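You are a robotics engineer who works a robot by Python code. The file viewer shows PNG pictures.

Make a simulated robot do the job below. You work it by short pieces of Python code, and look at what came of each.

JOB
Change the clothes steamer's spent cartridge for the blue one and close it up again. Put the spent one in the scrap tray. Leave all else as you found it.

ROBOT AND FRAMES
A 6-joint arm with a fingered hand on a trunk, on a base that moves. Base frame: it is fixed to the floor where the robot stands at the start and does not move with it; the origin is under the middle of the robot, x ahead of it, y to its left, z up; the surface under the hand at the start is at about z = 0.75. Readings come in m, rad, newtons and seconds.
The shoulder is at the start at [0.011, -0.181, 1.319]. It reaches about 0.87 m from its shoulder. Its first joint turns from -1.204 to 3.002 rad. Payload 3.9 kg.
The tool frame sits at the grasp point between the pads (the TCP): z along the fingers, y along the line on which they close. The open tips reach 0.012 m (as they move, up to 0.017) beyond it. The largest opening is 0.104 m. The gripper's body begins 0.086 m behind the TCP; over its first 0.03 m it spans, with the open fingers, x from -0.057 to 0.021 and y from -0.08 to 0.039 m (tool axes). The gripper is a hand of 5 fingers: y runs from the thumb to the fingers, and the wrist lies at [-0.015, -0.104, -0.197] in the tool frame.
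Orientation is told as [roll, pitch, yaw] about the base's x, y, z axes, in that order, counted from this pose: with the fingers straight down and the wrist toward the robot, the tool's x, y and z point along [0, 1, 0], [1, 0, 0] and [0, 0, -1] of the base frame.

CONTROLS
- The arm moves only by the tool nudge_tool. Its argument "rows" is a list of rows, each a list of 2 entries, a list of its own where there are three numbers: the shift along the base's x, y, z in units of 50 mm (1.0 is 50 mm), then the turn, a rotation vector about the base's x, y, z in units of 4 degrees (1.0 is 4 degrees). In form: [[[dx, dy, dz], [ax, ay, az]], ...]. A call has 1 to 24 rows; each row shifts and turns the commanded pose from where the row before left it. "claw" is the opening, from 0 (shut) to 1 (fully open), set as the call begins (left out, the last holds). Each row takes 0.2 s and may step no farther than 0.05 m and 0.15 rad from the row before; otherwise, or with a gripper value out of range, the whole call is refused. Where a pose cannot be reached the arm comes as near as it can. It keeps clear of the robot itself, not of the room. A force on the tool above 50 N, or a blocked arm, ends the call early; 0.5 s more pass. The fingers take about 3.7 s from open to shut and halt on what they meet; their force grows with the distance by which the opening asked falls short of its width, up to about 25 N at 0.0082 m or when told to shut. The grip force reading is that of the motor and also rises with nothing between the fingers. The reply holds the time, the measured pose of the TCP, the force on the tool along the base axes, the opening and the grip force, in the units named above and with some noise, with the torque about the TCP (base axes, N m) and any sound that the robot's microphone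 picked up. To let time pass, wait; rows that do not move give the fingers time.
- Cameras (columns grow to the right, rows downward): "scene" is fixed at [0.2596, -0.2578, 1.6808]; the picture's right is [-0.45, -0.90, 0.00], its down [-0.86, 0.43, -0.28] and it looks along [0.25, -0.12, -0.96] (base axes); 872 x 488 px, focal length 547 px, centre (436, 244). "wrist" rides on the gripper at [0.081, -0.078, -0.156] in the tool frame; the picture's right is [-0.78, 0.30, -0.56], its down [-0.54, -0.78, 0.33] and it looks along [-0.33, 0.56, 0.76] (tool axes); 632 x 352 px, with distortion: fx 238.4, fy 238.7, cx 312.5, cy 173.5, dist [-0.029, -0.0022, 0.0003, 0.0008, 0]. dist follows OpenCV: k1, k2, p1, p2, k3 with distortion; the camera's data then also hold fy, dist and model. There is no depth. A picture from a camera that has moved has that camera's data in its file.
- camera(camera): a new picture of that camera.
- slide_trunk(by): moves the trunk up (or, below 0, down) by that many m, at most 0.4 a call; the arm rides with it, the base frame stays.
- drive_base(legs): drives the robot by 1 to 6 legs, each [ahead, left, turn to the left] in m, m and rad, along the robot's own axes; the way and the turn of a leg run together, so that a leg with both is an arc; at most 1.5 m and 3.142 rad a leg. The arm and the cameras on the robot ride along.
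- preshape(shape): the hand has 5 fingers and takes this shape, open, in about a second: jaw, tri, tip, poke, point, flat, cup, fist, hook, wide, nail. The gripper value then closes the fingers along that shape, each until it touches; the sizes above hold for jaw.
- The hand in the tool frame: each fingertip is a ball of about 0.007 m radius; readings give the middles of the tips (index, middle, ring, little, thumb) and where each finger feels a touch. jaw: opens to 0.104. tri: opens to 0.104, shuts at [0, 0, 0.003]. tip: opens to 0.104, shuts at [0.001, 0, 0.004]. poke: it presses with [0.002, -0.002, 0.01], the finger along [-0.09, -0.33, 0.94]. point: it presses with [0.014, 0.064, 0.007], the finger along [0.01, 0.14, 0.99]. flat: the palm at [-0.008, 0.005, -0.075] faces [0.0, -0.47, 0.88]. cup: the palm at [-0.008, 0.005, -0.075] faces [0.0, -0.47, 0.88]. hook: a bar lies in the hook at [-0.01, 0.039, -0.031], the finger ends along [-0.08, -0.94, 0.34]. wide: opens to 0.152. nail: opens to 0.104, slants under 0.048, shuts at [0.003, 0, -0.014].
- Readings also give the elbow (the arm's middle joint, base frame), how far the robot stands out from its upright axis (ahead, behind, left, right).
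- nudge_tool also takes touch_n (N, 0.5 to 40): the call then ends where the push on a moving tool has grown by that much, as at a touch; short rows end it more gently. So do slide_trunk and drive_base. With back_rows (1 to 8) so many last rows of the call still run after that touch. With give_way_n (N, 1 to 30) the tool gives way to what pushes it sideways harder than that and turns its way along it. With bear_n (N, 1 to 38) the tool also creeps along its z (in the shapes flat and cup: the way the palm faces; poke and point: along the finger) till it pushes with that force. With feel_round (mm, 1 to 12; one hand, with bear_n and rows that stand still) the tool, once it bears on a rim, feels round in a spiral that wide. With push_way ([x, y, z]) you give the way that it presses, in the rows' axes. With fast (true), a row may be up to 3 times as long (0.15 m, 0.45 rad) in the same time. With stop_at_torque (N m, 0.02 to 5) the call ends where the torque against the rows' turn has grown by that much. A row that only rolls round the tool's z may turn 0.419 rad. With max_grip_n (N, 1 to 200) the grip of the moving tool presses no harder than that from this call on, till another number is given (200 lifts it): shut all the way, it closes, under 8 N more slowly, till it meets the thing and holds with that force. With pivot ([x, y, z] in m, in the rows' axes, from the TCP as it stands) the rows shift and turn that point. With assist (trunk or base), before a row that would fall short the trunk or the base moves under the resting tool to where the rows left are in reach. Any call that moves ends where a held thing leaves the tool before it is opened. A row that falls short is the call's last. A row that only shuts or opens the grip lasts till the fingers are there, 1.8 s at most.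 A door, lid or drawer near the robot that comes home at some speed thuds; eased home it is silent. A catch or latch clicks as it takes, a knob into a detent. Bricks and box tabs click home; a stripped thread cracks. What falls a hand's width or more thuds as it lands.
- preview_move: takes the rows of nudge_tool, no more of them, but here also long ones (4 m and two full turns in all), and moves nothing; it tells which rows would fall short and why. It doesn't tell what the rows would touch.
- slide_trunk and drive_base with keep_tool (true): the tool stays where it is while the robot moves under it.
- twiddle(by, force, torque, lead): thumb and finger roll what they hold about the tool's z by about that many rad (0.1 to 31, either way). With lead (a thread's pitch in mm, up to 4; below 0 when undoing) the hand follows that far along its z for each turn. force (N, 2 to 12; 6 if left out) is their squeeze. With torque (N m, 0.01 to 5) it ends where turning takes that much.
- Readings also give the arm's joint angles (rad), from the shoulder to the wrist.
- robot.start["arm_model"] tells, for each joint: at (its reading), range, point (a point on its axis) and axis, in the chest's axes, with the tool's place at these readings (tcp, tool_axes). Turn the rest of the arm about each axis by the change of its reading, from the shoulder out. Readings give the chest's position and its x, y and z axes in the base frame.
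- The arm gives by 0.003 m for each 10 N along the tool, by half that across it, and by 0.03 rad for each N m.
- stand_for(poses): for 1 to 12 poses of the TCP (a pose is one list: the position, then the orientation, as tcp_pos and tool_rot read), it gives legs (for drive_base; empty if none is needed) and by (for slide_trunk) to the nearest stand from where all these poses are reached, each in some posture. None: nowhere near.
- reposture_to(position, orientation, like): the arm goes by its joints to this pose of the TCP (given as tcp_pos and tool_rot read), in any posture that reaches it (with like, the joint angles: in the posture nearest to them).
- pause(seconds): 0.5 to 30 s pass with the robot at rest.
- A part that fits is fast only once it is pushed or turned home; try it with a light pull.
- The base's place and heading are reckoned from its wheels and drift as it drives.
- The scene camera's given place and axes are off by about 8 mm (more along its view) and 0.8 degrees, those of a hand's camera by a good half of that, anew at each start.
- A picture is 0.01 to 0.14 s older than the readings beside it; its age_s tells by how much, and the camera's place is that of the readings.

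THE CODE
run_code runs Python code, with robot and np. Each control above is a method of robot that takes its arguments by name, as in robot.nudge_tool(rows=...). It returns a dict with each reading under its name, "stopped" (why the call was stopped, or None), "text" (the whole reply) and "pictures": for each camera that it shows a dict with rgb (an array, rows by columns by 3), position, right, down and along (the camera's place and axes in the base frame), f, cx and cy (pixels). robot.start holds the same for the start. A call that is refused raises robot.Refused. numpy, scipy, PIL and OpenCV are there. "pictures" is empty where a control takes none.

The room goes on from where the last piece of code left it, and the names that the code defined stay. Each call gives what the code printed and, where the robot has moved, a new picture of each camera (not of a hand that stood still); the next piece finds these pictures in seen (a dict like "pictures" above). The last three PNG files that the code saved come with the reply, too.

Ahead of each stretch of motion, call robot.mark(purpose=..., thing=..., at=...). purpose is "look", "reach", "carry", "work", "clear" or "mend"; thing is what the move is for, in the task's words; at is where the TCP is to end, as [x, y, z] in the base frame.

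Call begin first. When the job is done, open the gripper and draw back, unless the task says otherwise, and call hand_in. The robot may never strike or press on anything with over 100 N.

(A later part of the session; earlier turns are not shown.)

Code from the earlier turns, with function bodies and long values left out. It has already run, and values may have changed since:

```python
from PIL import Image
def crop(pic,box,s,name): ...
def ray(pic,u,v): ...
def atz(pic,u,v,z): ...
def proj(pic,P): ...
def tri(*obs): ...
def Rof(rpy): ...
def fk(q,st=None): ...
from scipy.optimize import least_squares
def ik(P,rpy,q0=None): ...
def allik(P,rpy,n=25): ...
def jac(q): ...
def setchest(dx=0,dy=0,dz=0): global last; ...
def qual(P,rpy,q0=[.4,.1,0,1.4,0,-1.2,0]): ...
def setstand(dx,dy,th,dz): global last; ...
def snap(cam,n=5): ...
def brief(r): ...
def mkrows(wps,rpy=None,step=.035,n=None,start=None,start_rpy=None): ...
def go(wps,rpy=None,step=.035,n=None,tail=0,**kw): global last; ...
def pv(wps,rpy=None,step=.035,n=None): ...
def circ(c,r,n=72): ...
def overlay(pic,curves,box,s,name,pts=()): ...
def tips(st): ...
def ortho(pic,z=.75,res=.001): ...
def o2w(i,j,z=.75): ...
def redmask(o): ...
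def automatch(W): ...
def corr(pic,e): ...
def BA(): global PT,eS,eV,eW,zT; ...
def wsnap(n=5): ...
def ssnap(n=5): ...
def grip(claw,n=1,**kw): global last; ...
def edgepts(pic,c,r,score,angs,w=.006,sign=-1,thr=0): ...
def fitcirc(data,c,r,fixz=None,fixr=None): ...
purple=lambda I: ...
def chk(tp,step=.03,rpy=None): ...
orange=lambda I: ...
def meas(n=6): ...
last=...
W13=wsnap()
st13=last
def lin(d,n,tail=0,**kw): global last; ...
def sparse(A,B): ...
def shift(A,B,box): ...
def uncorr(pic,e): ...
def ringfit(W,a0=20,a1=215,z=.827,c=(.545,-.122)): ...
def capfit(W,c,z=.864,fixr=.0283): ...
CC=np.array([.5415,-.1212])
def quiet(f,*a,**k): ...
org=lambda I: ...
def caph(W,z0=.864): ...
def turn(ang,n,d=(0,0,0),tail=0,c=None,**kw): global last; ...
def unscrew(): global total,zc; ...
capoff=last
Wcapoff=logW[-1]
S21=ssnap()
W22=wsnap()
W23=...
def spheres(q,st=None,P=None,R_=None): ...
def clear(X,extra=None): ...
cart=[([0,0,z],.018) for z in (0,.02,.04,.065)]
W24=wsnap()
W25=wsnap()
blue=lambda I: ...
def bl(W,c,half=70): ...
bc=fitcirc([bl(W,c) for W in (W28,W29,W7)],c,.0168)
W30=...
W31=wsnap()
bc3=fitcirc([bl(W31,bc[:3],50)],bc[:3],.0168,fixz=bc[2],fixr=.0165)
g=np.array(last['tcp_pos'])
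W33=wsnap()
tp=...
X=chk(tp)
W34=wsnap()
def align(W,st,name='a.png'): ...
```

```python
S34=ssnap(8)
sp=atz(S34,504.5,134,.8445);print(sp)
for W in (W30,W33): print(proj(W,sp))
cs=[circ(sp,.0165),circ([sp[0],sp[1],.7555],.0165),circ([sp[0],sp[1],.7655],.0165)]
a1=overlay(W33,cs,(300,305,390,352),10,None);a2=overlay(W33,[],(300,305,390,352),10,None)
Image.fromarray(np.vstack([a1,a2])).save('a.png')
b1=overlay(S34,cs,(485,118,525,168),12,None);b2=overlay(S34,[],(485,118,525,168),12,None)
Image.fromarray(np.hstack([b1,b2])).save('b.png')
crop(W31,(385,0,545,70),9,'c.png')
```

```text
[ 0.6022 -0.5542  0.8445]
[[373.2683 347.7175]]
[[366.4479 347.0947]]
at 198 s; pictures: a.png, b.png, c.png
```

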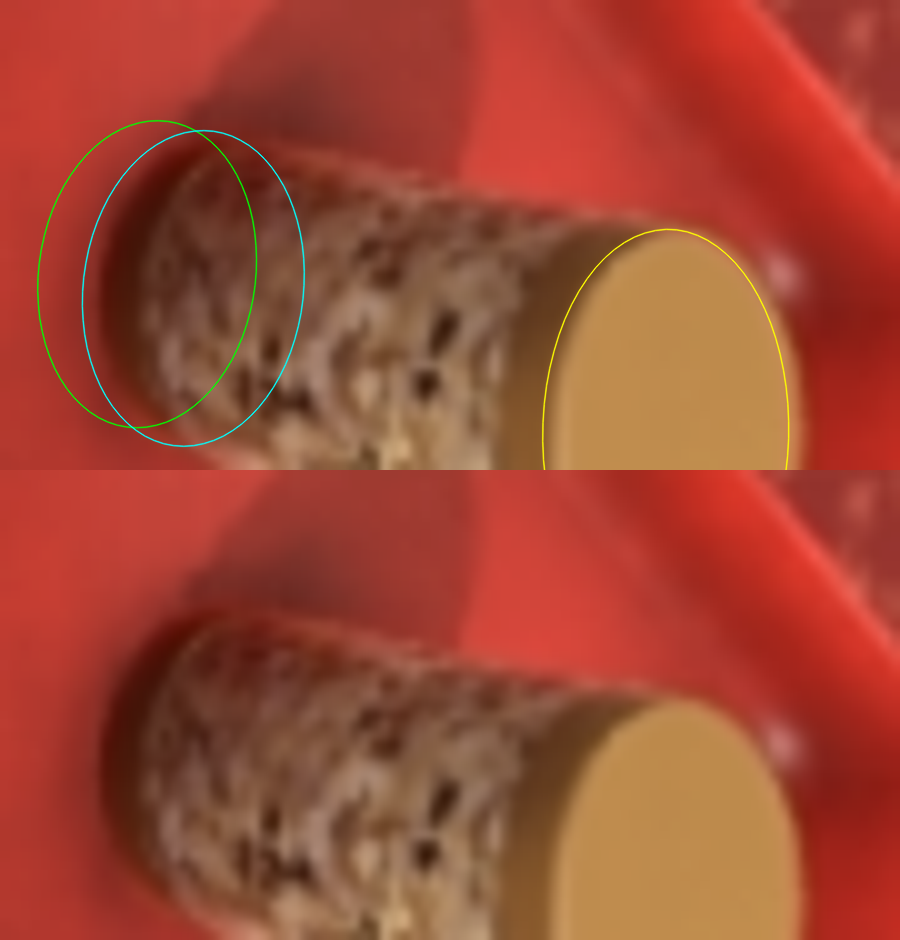

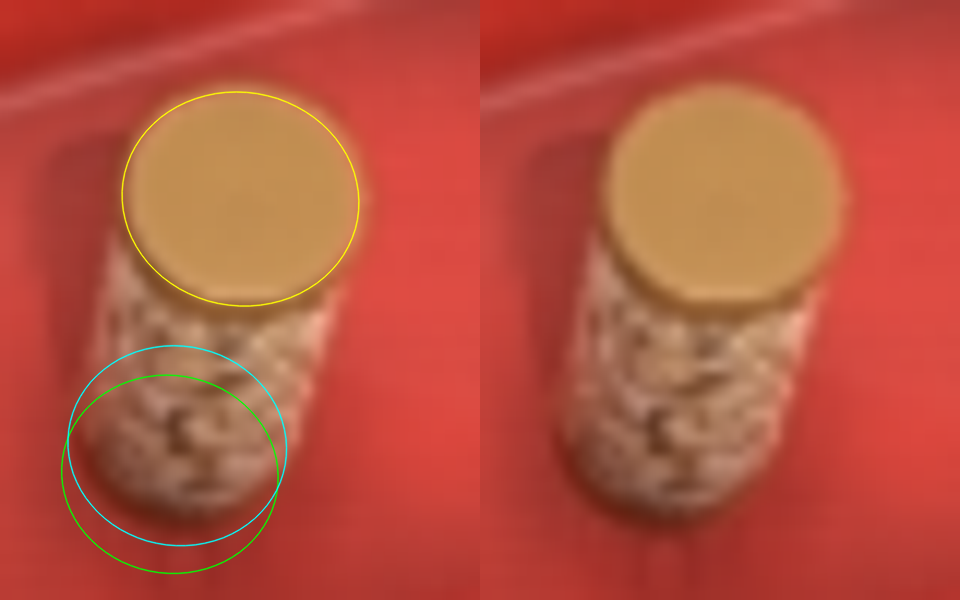

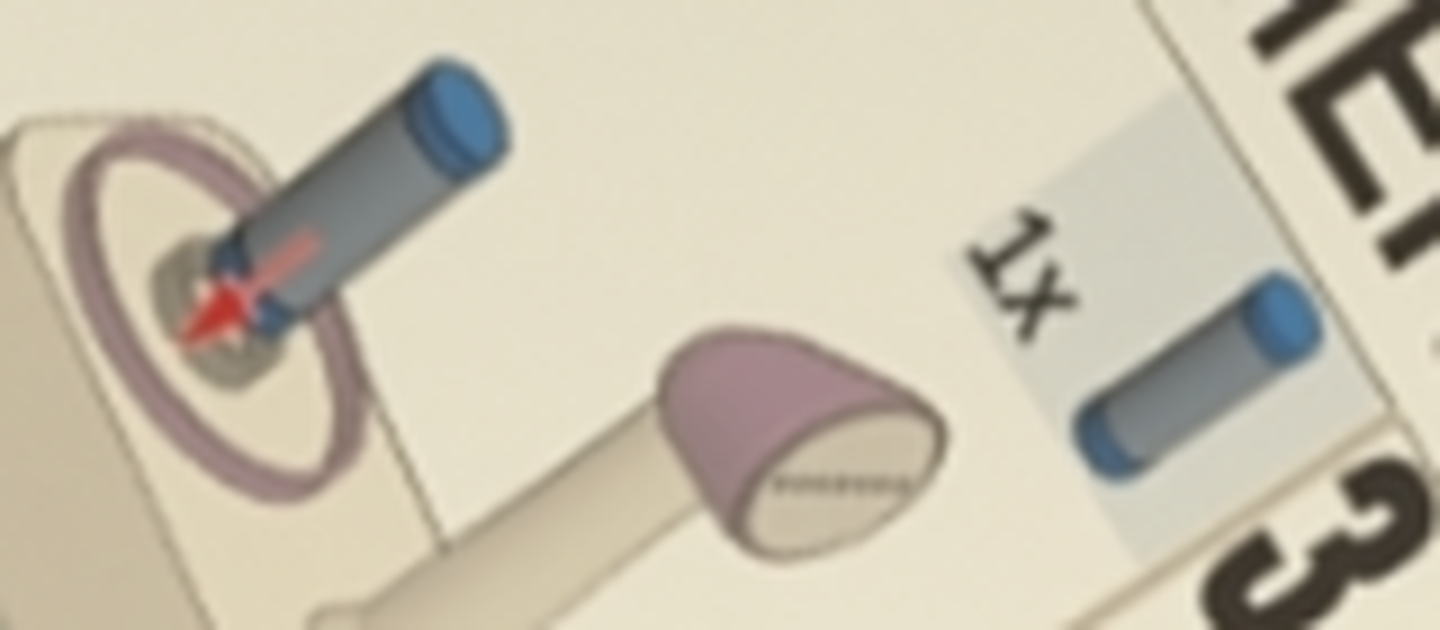

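```python
def align(W,st,name='a.png'):
    r=quiet(ringfit,W,z=.829,c=CC);P=np.array(st['tcp_pos']);R_=Rof(st['tool_rot'])
    top=P+R_@[.001,-.001,-.0093];t=quiet(fitcirc,[bl(W,top,50)],top,.0165,fixz=top[2],fixr=.0165)
    bot=P+R_@[.001,-.003,.0665];d=W['position']-bot;a=np.arctan2(d[1],d[0])
    uv=edgepts(W,bot,.0165,blue,a+np.radians(np.arange(-80,81,5)),w=.004,thr=6)
    b=fitcirc([(W,uv)],bot,.0165,fixz=bot[2],fixr=.0165) if len(uv)>5 else bot
    print('ring',r[:3],'top',t[:3],'bot',b[:3],'ring-bot',r[:2]-b[:2],'ring-top',r[:2]-t[:2])
    overlay(W,[circ(np.r_[b[:2],bot[2]],.0165),circ(r[:3],.0178),circ(r[:3],.023),circ(np.r_[t[:2],top[2]],.0165)],(230,180,350,280),9,name)
    return r,t,b
lin([.0005,-.0022,-.008],3)
lin([0,0,-.009],5,touch_n=3)
W35=wsnap();r,t_,b=align(W35,last)
```

```text
t 198.8 pos [0.5445, -0.1227, 0.9111] rot [0.001, 0.002, 0.105] F [0.5, -0.1, -0.6] M [0.04, -0.01, 0.02] gap 0.0226 gf 25.0 stop None
    touch: [[0.0069, 0.0157, 0.0039], [-0.0071, 0.0136, 0.0042], -, -, [0.0016, -0.0173, 0.0019]]
    joints allow a turn about the tool's z of: [1.571, -1.396]
t 200.5 pos [0.5442, -0.1242, 0.9067] rot [0.001, 0.002, 0.105] F [0.3, 0.5, 0.6] M [0.0, -0.04, 0.01] gap 0.0225 gf 24.8 stop stopped in row 5: the force on the tool changed by as much as was asked; the commanded pose now lies on the row's line, as far along as the tool got
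    touch: [[0.0068, 0.0151, 0.0037], [-0.0073, 0.0144, 0.0037], -, -, [0.0013, -0.0163, 0.0017]]
    joints allow a turn about the tool's z of: [1.571, -1.396]
    stopped in row 5: the force on the tool changed by as much as was asked; the commanded pose now lies on the row's line, as far along as the tool got
circle [ 0.5418 -0.1227  0.8402  0.0165] n 33 med 0.00021904045399973038
ring [ 0.5417 -0.1214  0.828 ] top [ 0.5418 -0.1221  0.916 ] bot [ 0.5418 -0.1227  0.8402] ring-bot [-0.0001  0.0014] ring-top [-0.      0.0008]
at 200 s; pictures: scene, wrist, a.png
```

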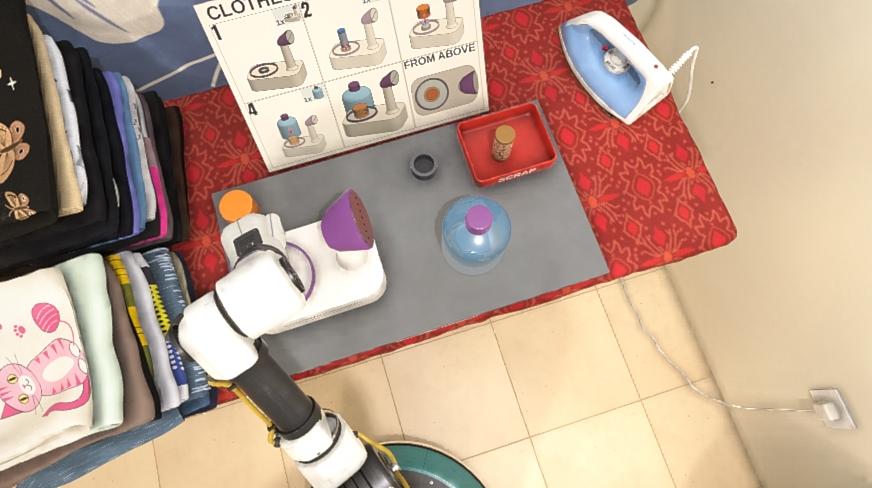

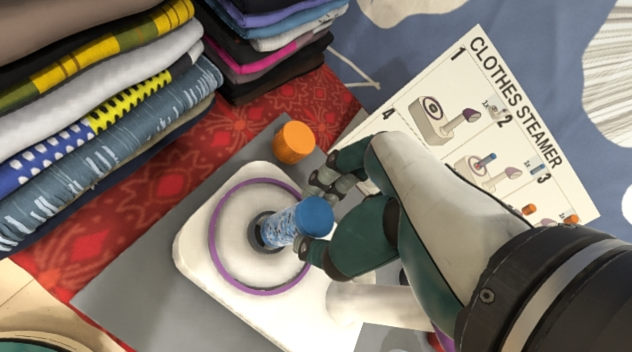

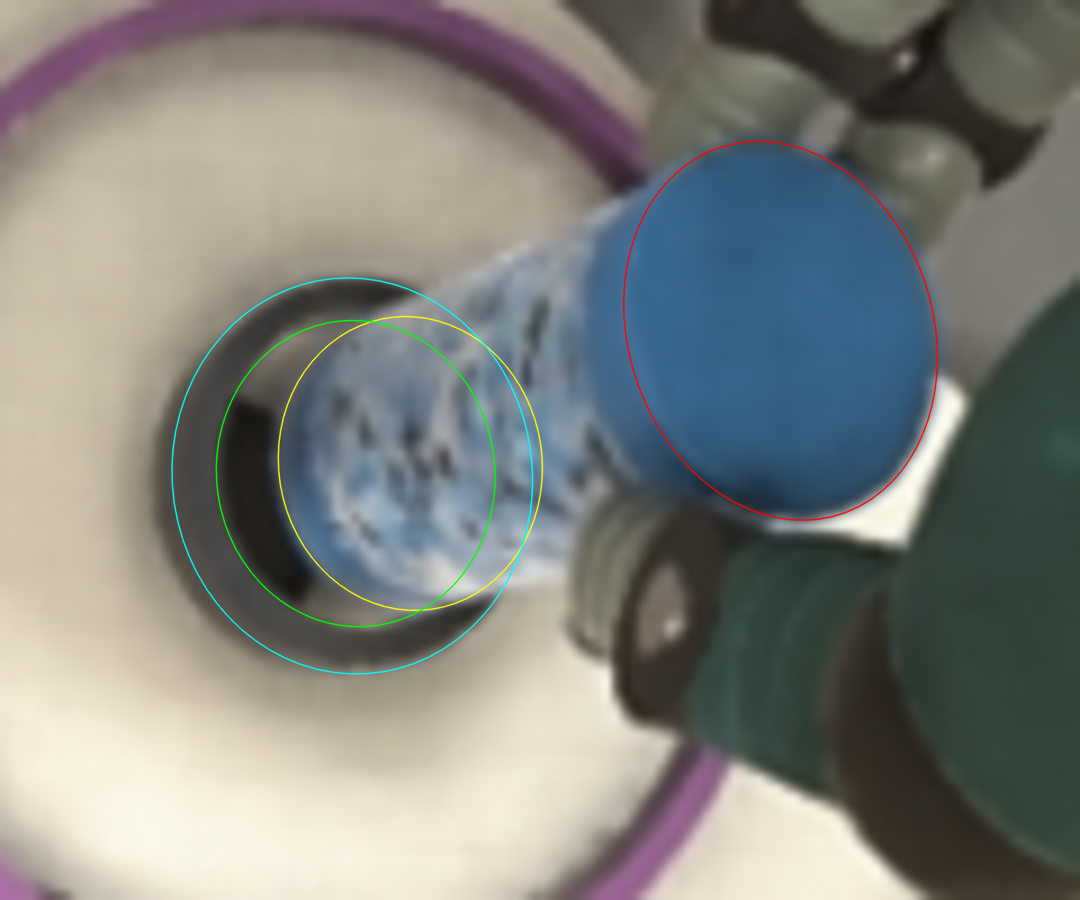

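```python
lin([-.0015,.0022,.001],2)
W36=wsnap();r,t_,b=align(W36,last,'b.png')
lin([0,0,-.012],8,touch_n=3)
W37=wsnap();r,t_,b=align(W37,last)
```

```text
t 201.2 pos [0.5421, -0.1221, 0.9056] rot [0.001, 0.002, 0.105] F [-0.6, -0.1, -1.1] M [0.0, -0.02, -0.01] gap 0.0225 gf 25.2 stop None
    touch: [[0.0072, 0.0155, 0.0045], [-0.0077, 0.0134, 0.0041], -, -, [0.001, -0.0171, 0.0016]]
    joints allow a turn about the tool's z of: [1.571, -1.396]
circle [ 0.5402 -0.1188  0.8391  0.0165] n 32 med 0.00013642810665363822
ring [ 0.5417 -0.1196  0.8276] top [ 0.5403 -0.1182  0.9149] bot [ 0.5402 -0.1188  0.8391] ring-bot [ 0.0015 -0.0007] ring-top [ 0.0014 -0.0014]
t 203.2 pos [0.5414, -0.122, 0.8946] rot [0.001, 0.002, 0.105] F [-0.3, 0.2, -1.1] M [0.02, -0.01, 0.03] gap 0.0225 gf 25.2 stop None
    touch: [[0.0071, 0.0147, 0.0048], [-0.0065, 0.0147, 0.0041], -, -, [0.0007, -0.0166, 0.0025]]
    joints allow a turn about the tool's z of: [1.571, -1.396]
circle [ 0.5416 -0.1215  0.8281  0.0165] n 33 med 0.0002910140021082225
ring [ 0.5424 -0.1215  0.8277] top [ 0.5403 -0.1189  0.9039] bot [ 0.5416 -0.1215  0.8281] ring-bot [ 0.0007 -0.    ] ring-top [ 0.002  -0.0025]
at 203 s; pictures: scene, wrist, b.png, a.png
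```

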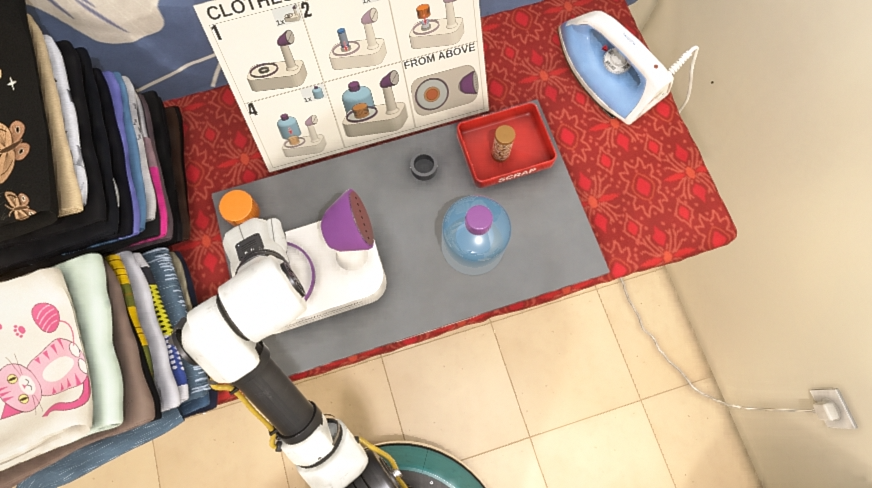

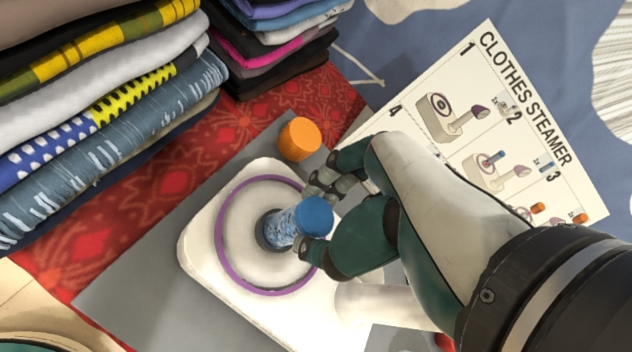

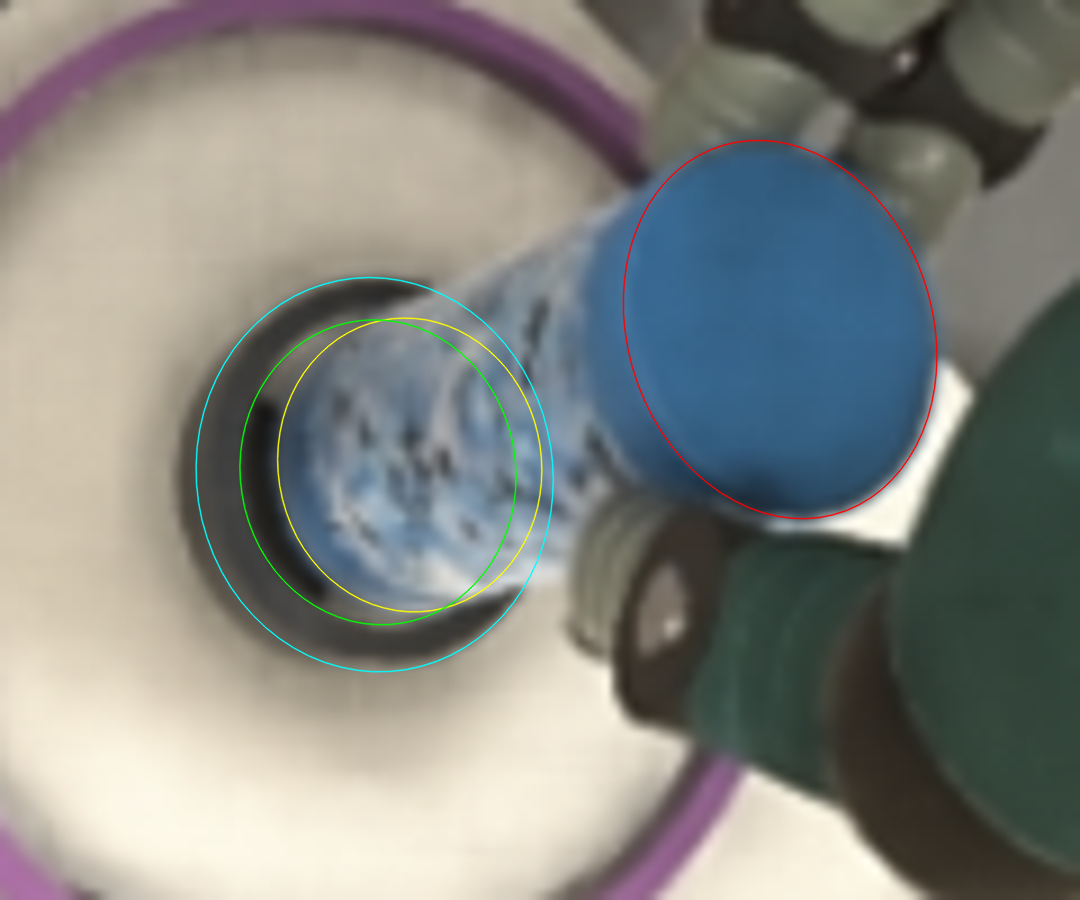

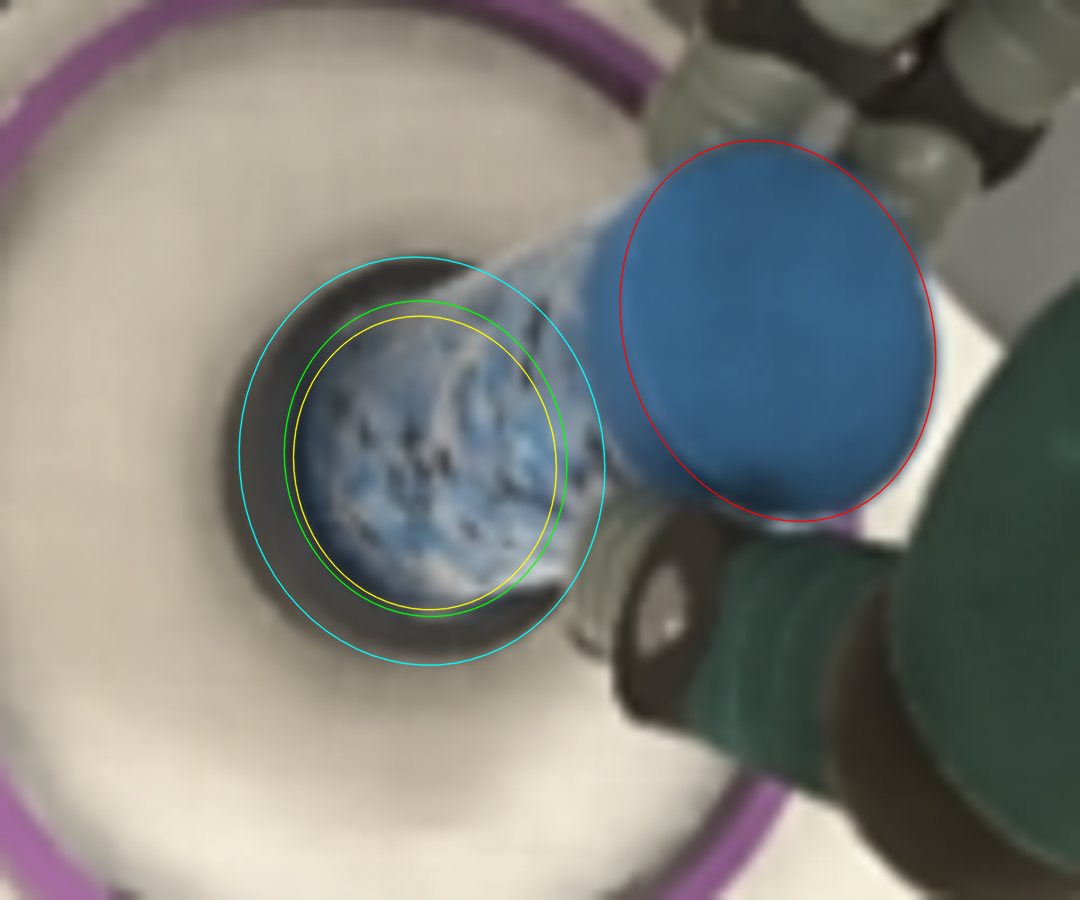

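```python
rows=[[[.0012/9/.05,-.0008/9/.05,-.0045/.05],[0,0,0]]]*9+[[[0,0,-.0015/.05],[0,0,0]]]*10
last=robot.nudge_tool(rows=rows,touch_n=7);brief(last)
W38=wsnap();r,t_,b=align(W38,last)
```

```text
t 206.8 pos [0.5423, -0.1219, 0.8509] rot [0.001, 0.002, 0.105] F [-0.8, 0.2, 0.5] M [0.0, 0.0, 0.0] gap 0.0236 gf 25.3 stop stopped in row 15: the force on the tool changed by as much as was asked; the commanded pose now lies on the row's line, as far along as the tool got
    touch: [[0.0065, 0.0153, 0.0024], [-0.0054, 0.0141, 0.004], -, -, [0.0011, -0.0178, 0.0022]]
    joints allow a turn about the tool's z of: [1.745, -1.571]
    stopped in row 15: the force on the tool changed by as much as was asked; the commanded pose now lies on the row's line, as far along as the tool got
ring [ 0.5422 -0.1218  0.8293] top [ 0.5418 -0.1204  0.8602] bot [ 0.5391 -0.1212  0.7844] ring-bot [ 0.0031 -0.0006] ring-top [ 0.0004 -0.0014]
at 207 s; pictures: scene, wrist, a.png
```

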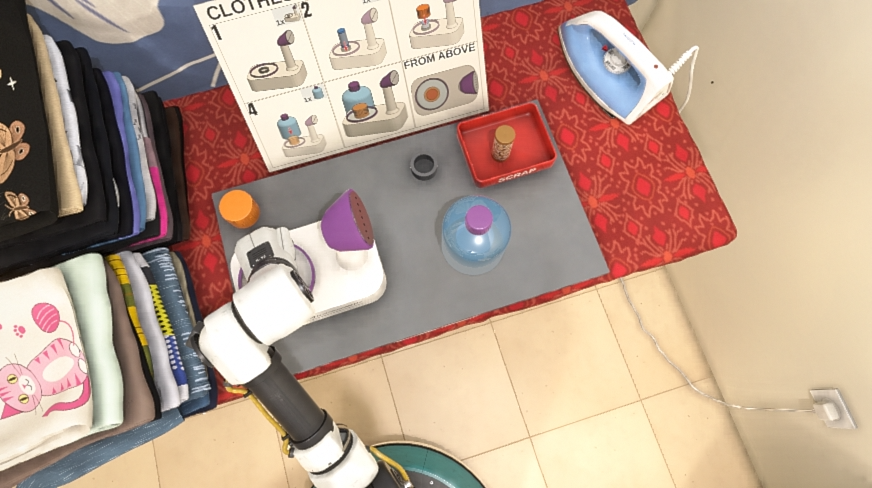

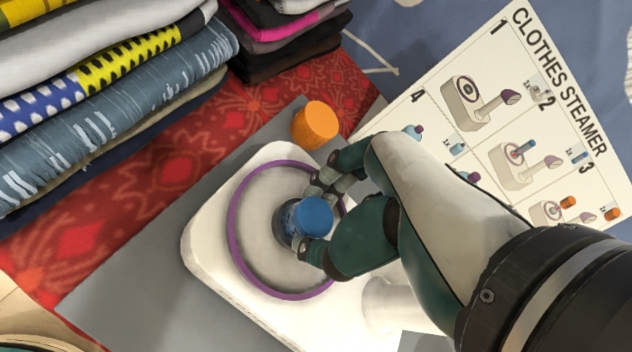

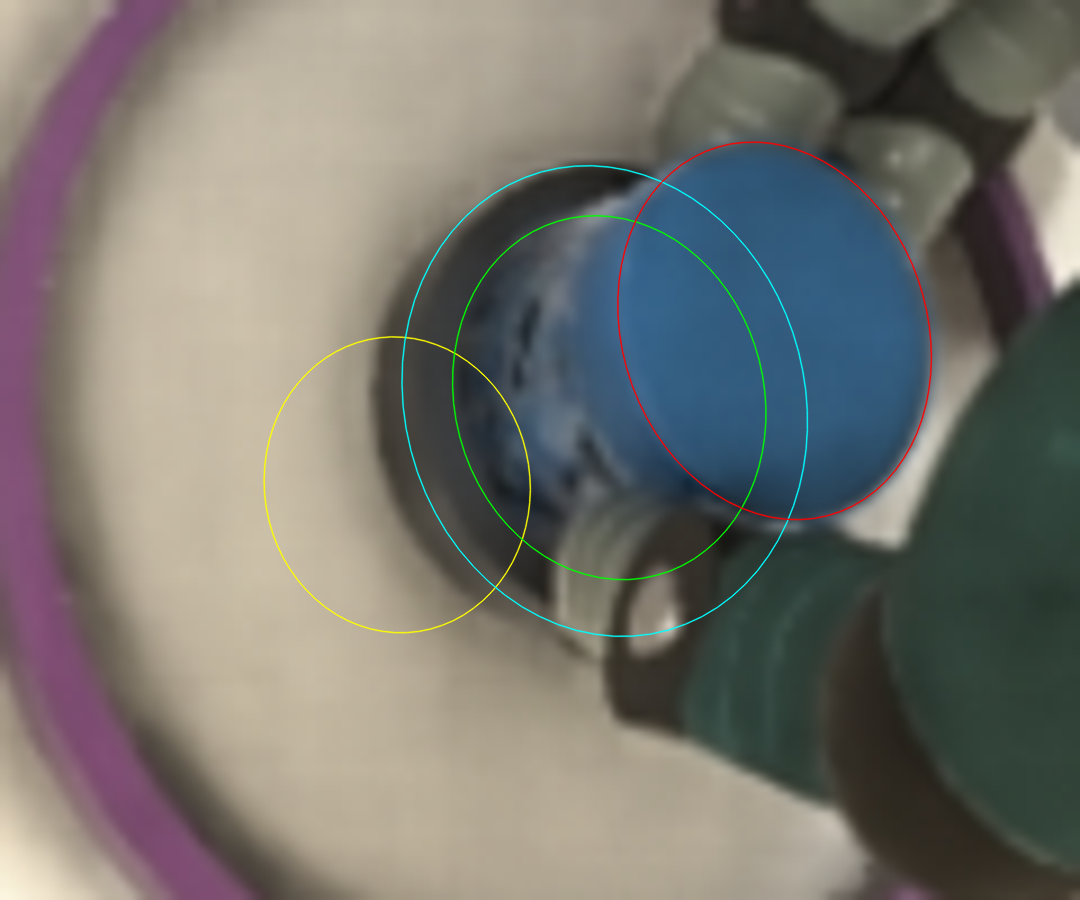

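```python
def toph(W,score,z0,rad=.0165):
    yw=np.arctan2(W['along'][1],W['along'][0])+.54;c=[CC[0],CC[1],.829]
    r=quiet(fitcirc,[(W,edgepts(W,c,.061,purple,np.radians(np.arange(15,205,4))+yw,w=.006,thr=3))],c,.061,fixr=.0611)
    c=[r[0],r[1],z0+r[2]-.829];uv=edgepts(W,c,rad,score,np.radians(np.arange(-95,15,3))+yw,w=.005,thr=4)
    s=least_squares(lambda z:np.array([np.linalg.norm(atz(W,u,v,z[0])[:2]-r[:2])-rad for u,v in uv])/.0003,[c[2]],loss='cauchy')
    return round((s.x[0]-r[2])*1000,2)
print('spent',[toph(W,orange,.857) for W in (W23,W24,W25)],'blue',toph(W38,blue,.858))
robot.mark(purpose='work',thing="blue cartridge",at=[0.5423,-0.1219,0.848])
lin([0,0,-.012],12,touch_n=14)
W39=wsnap();print('blue',toph(W39,blue,.858));r,t_,b=align(W39,last)
```

```text
spent [np.float64(27.33), np.float64(27.79), np.float64(30.05)] blue 29.92
t 209.7 pos [0.5425, -0.1219, 0.8505] rot [0.005, -0.002, 0.103] F [-1.4, 0.7, 3.3] M [-0.02, 0.07, -0.03] gap 0.0239 gf 24.7 stop stopped in row 12: the force on the tool changed by as much as was asked; the commanded pose now lies on the row's line, as far along as the tool got
    touch: [[0.0059, 0.0153, 0.0029], [-0.0057, 0.0145, 0.0047], -, -, [0.0016, -0.0185, 0.0014]]
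    joints allow a turn about the tool's z of: [1.745, -1.571]
    stopped in row 12: the force on the tool changed by as much as was asked; the commanded pose now lies on the row's line, as far along as the tool got
blue 29.48
ring [ 0.5419 -0.1205  0.8297] top [ 0.5421 -0.1195  0.8598] bot [ 0.5395 -0.1209  0.784 ] ring-bot [0.0024 0.0003] ring-top [-0.0002 -0.0011]
at 210 s; pictures: scene, wrist, a.png
```

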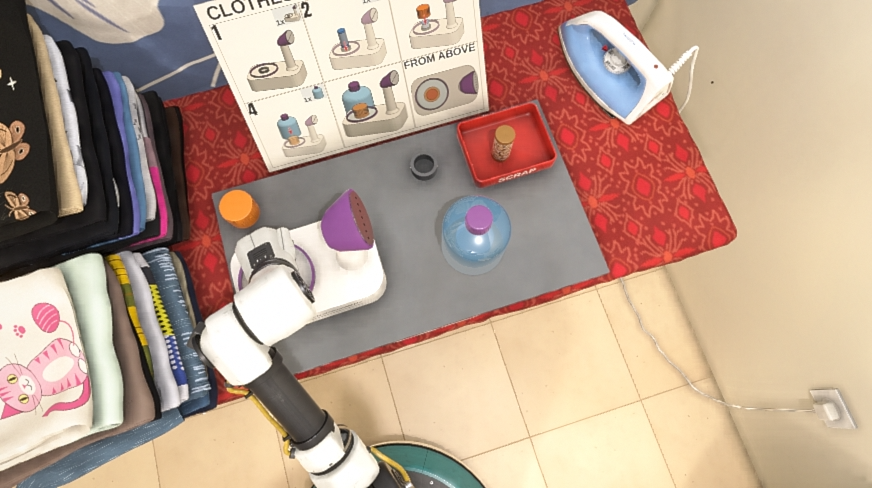

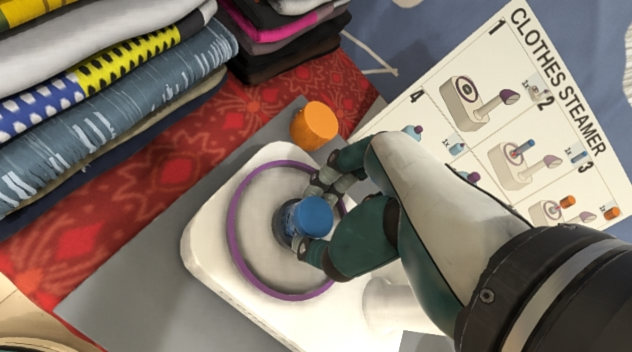

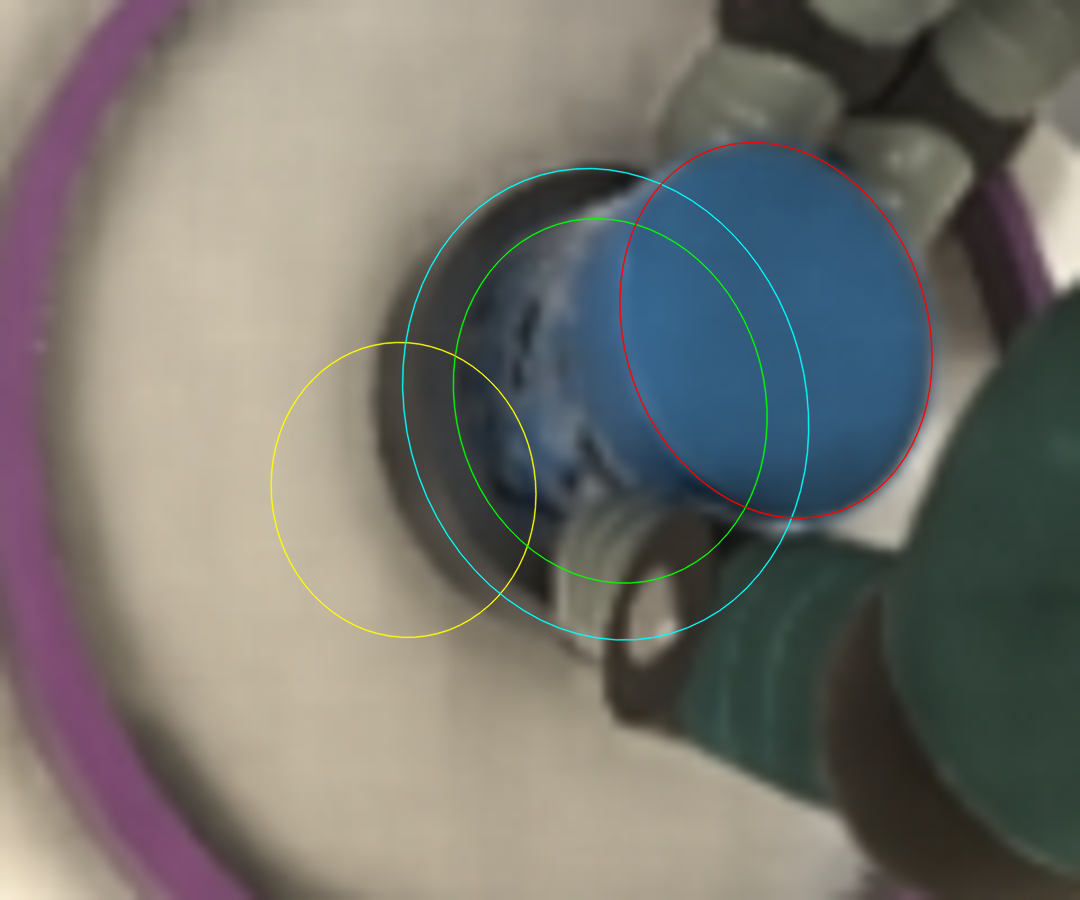

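```python
robot.mark(purpose='clear',thing="blue cartridge",at=[0.545,-0.121,0.90])
grip(.6,n=1)
W40=wsnap(8);print('blue',toph(W40,blue,.858))
ims=[]
for W in (W24,W40):
    r=ringfit(W,z=.829,c=CC)
    ims.append(overlay(W,[circ(r[:3]+[0,0,.0275],.0165),circ(r[:3],.0178),circ(r[:3],.023)],(262,185,345,260),9,None))
Image.fromarray(np.hstack(ims)).save('a.png')
```

```text
t 211.2 pos [0.5436, -0.1223, 0.8491] rot [-0.001, 0.0, 0.104] F [-0.5, -0.1, 0.1] M [-0.02, 0.03, 0.0] gap 0.0612 gf 0.0 stop None
    mean force: [-0.27, 0.32, 1.17]
    joints allow a turn about the tool's z of: [0.698, -1.571]
[[0.0078, 0.0374, 0.0033], [-0.0083, 0.0392, 0.0036], [-0.0246, -0.0056, -0.056], [-0.0356, -0.0074, -0.062], [-0.0003, -0.04, 0.0023]]
blue 29.27
circle [ 0.5417 -0.1211  0.8299  0.061 ] n 49 med 0.0001256864664479218
circle [ 0.5412 -0.1205  0.8284  0.061 ] n 49 med 0.0001452025626521511
at 211 s; pictures: scene, wrist, a.png
```

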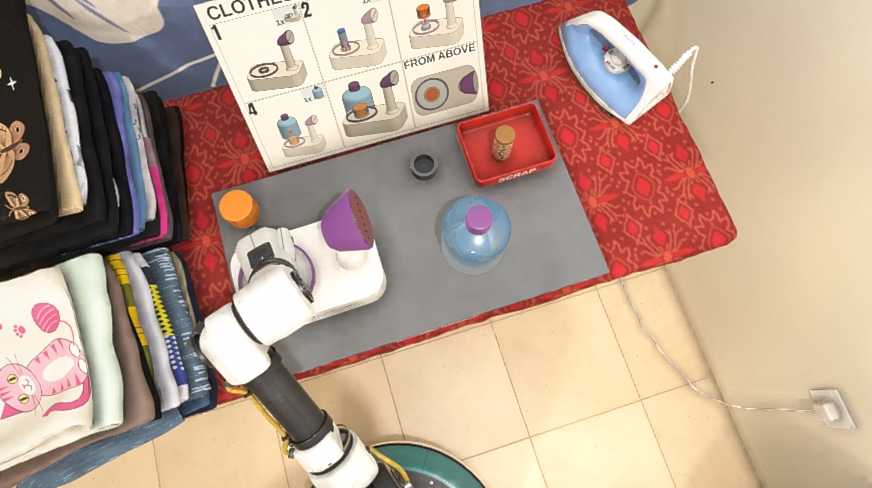

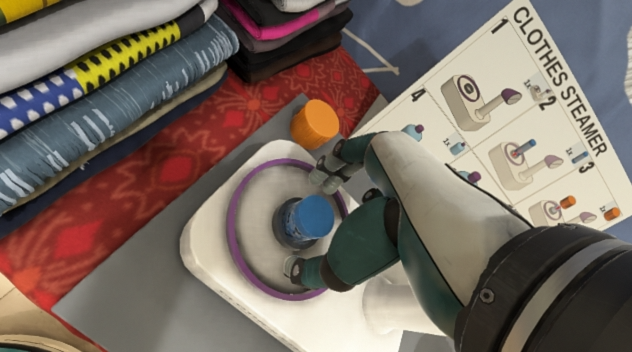

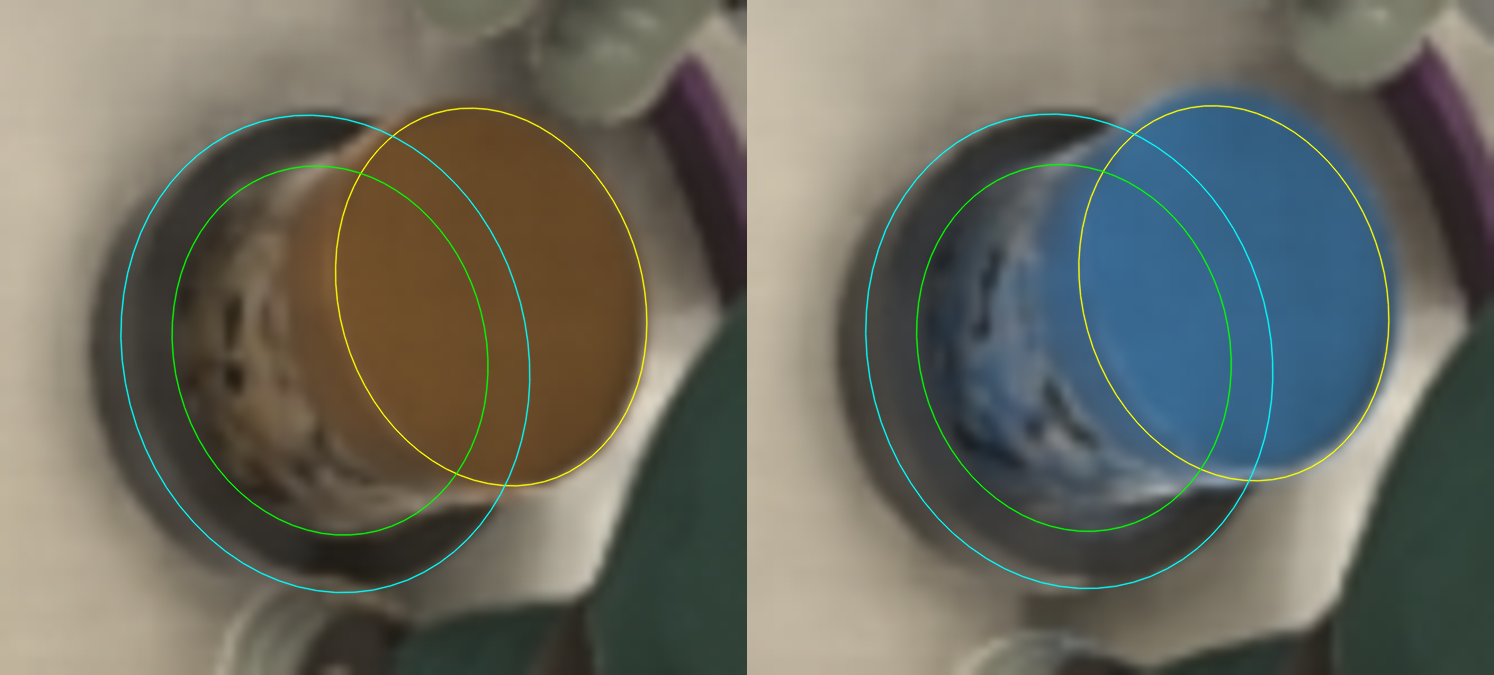

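```python
c=[.697,-.096,.799]
S40=ssnap()
cp=fitcirc([(W22,edgepts(W22,c,.028,orange,np.radians(np.arange(-55,35,4)),w=.005,thr=5))],c,.028,fixz=.799,fixr=.0281)
cp2=fitcirc([(S40,edgepts(S40,c,.028,orange,np.radians(np.arange(-60,100,8)),w=.005,thr=5))],c,.028,fixz=.799,fixr=.0281)
robot.mark(purpose='reach',thing="cartridge cap",at=[0.70,-0.096,0.7865])
tp=[(.545,-.121,.885,0,0,.1),(.59,-.113,.91,0,0,.1),(.672,-.099,.888,0,0,.1),(.698,-.096,.84,0,0,.1),(.699,-.096,.7865,0,0,.1)]
if pv(tp) and np.linalg.norm(cp[:2]-[.697,-.096])<.003:
    go(tp,step=.022,claw=.74)
    W41=wsnap();S41=ssnap(8);st41=last
    cp=fitcirc([(W41,edgepts(W41,c,.028,orange,np.radians(np.arange(-55,35,4)),w=.005,thr=5))],c,.028,fixz=.799,fixr=.0281)
    print('in tool',Rof(last['tool_rot']).T@(np.r_[cp[:2],.799]-last['tcp_pos']))
    ims=[]
    for S,Wv,sc in ((S21,W24,orange),(S41,W40,blue)):
        rS=quiet(fitcirc,[(S,edgepts(S,[CC[0],CC[1],.829],.061,purple,np.radians(np.arange(-170,50,5)),thr=5))],[CC[0],CC[1],.829],.061,fixz=.829)
        rW=quiet(ringfit,Wv,z=.829,c=CC)
        Sx=dict(S);Sx['position']=S['position']-np.r_[rS[:2],.829];Wx=dict(Wv);Wx['position']=Wv['position']-rW[:3]
        c0=[0,0,.028]
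        fitcirc([(Sx,edgepts(Sx,c0,.0165,sc,np.radians(np.arange(-60,115,5)),w=.005,thr=4)),(Wx,edgepts(Wx,c0,.0165,sc,np.radians(np.arange(-125,45,5)),w=.005,thr=4))],c0,.0165)
        ims.append(overlay(Sx,[circ(c0,.0165)],(252,252,300,300),14,None))
    Image.fromarray(np.hstack(ims)).save('a.png')
```

```text
circle [ 0.6988 -0.0974  0.799   0.028 ] n 17 med 0.00028032517626016065
circle [ 0.6985 -0.0961  0.799   0.028 ] n 20 med 6.877458291564692e-05
every row is in reach
t 214.6 pos [0.6982, -0.0961, 0.7853] rot [-0.002, 0.003, 0.095] F [-0.6, 0.1, -0.3] M [0.02, -0.03, -0.01] gap 0.074 gf 0.1 stop None
    joints allow a turn about the tool's z of: [0.698, -0.524]
circle [ 0.6985 -0.0981  0.799   0.028 ] n 15 med 9.640071111256115e-05
in tool [-0.0021  0.0001 -0.0137]
circle [ 0.0002 -0.0003  0.0277  0.0161] n 69 med 0.00026352030963422424
circle [ 0.0018 -0.0006  0.0273  0.0165] n 69 med 0.00013713137010407106
at 215 s; pictures: scene, wrist, a.png
```

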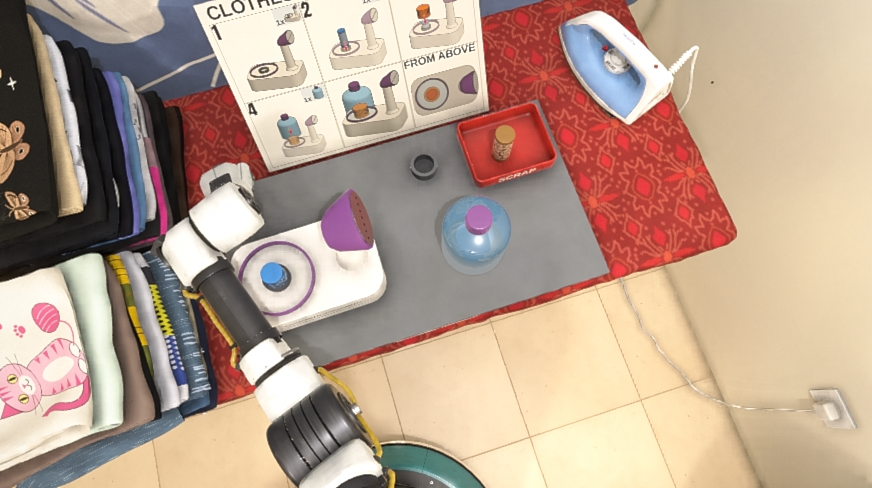

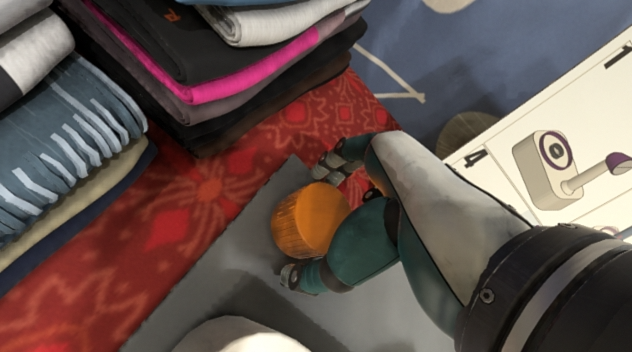

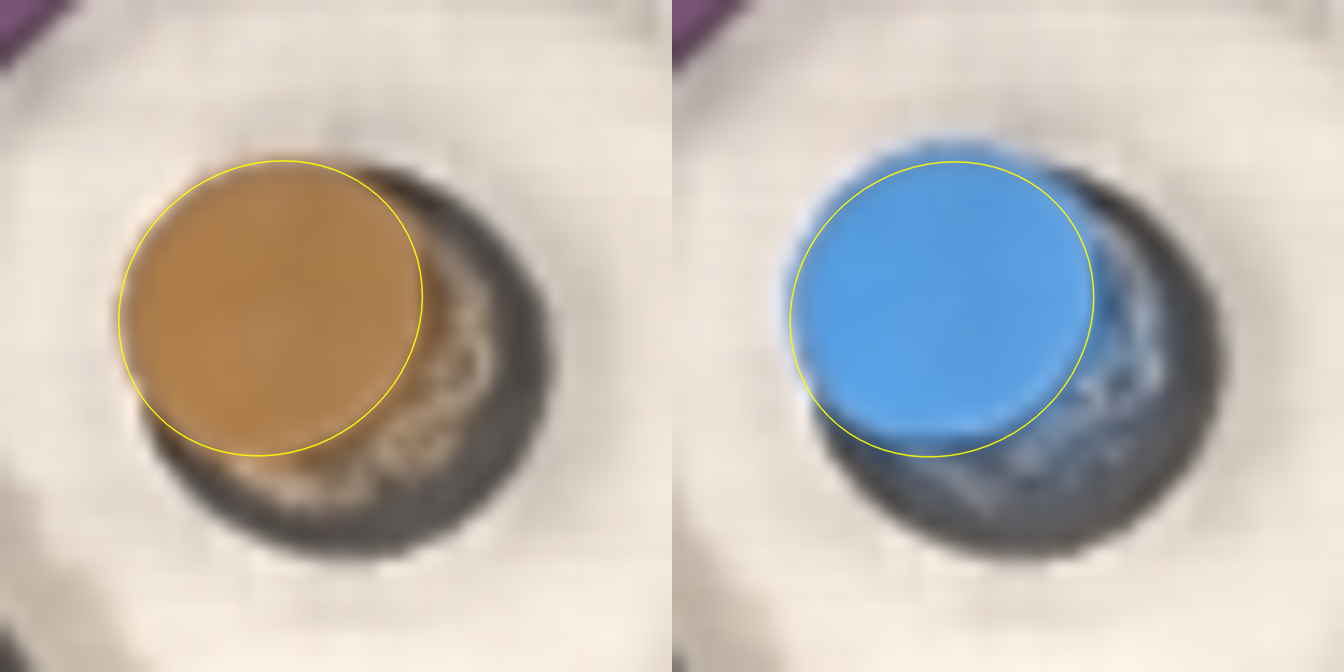

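```python
grip(0,n=2);W42=wsnap();st42=last
robot.mark(purpose='carry',thing="cartridge cap",at=[0.543,-0.119,0.857])
tp=[(.698,-.096,.84,0,0,.1),(.68,-.098,.89,0,0,.15),(.60,-.11,.922,0,0,.35),(.552,-.118,.918,0,0,.49),(.5432,-.1192,.90,0,0,.52)]
if last['finger_force']>12 and pv(tp):
    go(tp,step=.02)
    W43=wsnap();st43=last
def capalign(W,st,name='a.png',h=.0137):
    yw=st['tool_rot'][2];c=[CC[0],CC[1],.829]
    r=quiet(fitcirc,[(W,edgepts(W,c,.061,purple,np.radians(np.arange(15,205,4))+yw,w=.006,thr=3))],c,.061,fixr=.0611)
    P=np.array(st['tcp_pos']);R_=Rof(st['tool_rot']);top=P+R_@[-.001,-.002,-h];bot=P+R_@[-.001,-.002,.043-h]
    t=quiet(fitcirc,[(W,edgepts(W,top,.028,orange,np.radians(np.arange(-58,40,3))+yw,w=.005,thr=4))],top,.028,fixz=top[2],fixr=.0281)
    b=quiet(fitcirc,[(W,edgepts(W,bot,.028,orange,np.radians(np.arange(60,185,3))+yw,w=.005,thr=4))],bot,.028,fixz=bot[2],fixr=.0281)
    print('ring',r[:3],'ring-top',r[:2]-t[:2],'ring-bot',r[:2]-b[:2],'tool: top',(R_.T@(np.r_[t[:2],top[2]]-P))[:2],'bot-top',(R_.T@(np.r_[b[:2],bot[2]]-np.r_[t[:2],top[2]]))[:2])
    if name: overlay(W,[circ(np.r_[b[:2],bot[2]],.0281),circ(np.r_[t[:2],top[2]],.0281),circ(r[:3],.023)],(220,165,370,290),7,name)
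print('ref screwed');capalign(W13,st13,None,.0152)
print('ref just off');capalign(Wcapoff,capoff,None,.0122)
print('ref on mat');capalign(W41,st41,None)
print('gripped on mat');capalign(W42,st42,None)
print('now');capalign(W43,st43)
```

```text
t 216.8 pos [0.6981, -0.0963, 0.7858] rot [-0.002, 0.003, 0.095] F [-0.7, 0.4, 0.6] M [0.02, 0.04, -0.01] gap 0.0419 gf 24.9 stop None
    mean force: [-0.07, -0.07, 0.22]
    touch: [[0.0097, 0.0246, 0.0035], [-0.0087, 0.0242, 0.0046], -, -, [-0.0001, -0.0271, 0.003]]
    joints allow a turn about the tool's z of: [0.698, -0.524]
[[0.0096, 0.0286, 0.0038], [-0.0096, 0.0289, 0.0038], [-0.0251, -0.0073, -0.0624], [-0.0363, -0.0075, -0.0668], [0.0005, -0.0321, 0.0028]]
every row is in reach
t 220.4 pos [0.5433, -0.119, 0.9017] rot [0.009, -0.001, 0.521] F [-0.6, -0.3, -0.2] M [-0.01, -0.04, 0.02] gap 0.0409 gf 25.6 stop None
    touch: [[0.0081, 0.0251, 0.004], [-0.0094, 0.024, 0.0039], -, -, [-0.0001, -0.0275, 0.0031]]
    joints allow a turn about the tool's z of: [1.92, -1.047]
ref screwed
ring [ 0.5436 -0.1215  0.8294] ring-top [-0.0003 -0.0005] ring-bot [-0.0005  0.0006] tool: top [-0.0009 -0.0044] bot-top [-0.0011 -0.    ]
ref just off
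ring [ 0.5417 -0.1202  0.8283] ring-top [0.0002 0.0013] ring-bot [-0.0004  0.0016] tool: top [-0.002  -0.0018] bot-top [-0.0004  0.0004]
ref on mat
numpy/_core/fromnumeric.py:3860: RuntimeWarning: Mean of empty slice.
  return _methods._mean(a, axis=axis, dtype=dtype,
numpy/_core/_methods.py:144: RuntimeWarning: invalid value encountered in scalar divide
  ret = ret.dtype.type(ret / rcount)
ring [ 0.5415 -0.1212  0.829 ] ring-top [-0.1569 -0.0234] ring-bot [-0.1576 -0.0221] tool: top [-0.0018  0.    ] bot-top [-0.0012  0.0006]
gripped on mat
ring [ 0.5415 -0.1212  0.829 ] ring-top [-0.1571 -0.0225] ring-bot [-0.1573 -0.0221] tool: top [-0.0024  0.0003] bot-top [-0.0003  0.0002]
now
ring [ 0.5426 -0.1205  0.828 ] ring-top [-0.0022  0.0021] ring-bot [-0.0027  0.0024] tool: top [-0.0038 -0.0006] bot-top [-0.0009  0.0003]
at 220 s; pictures: scene, wrist, a.png
```

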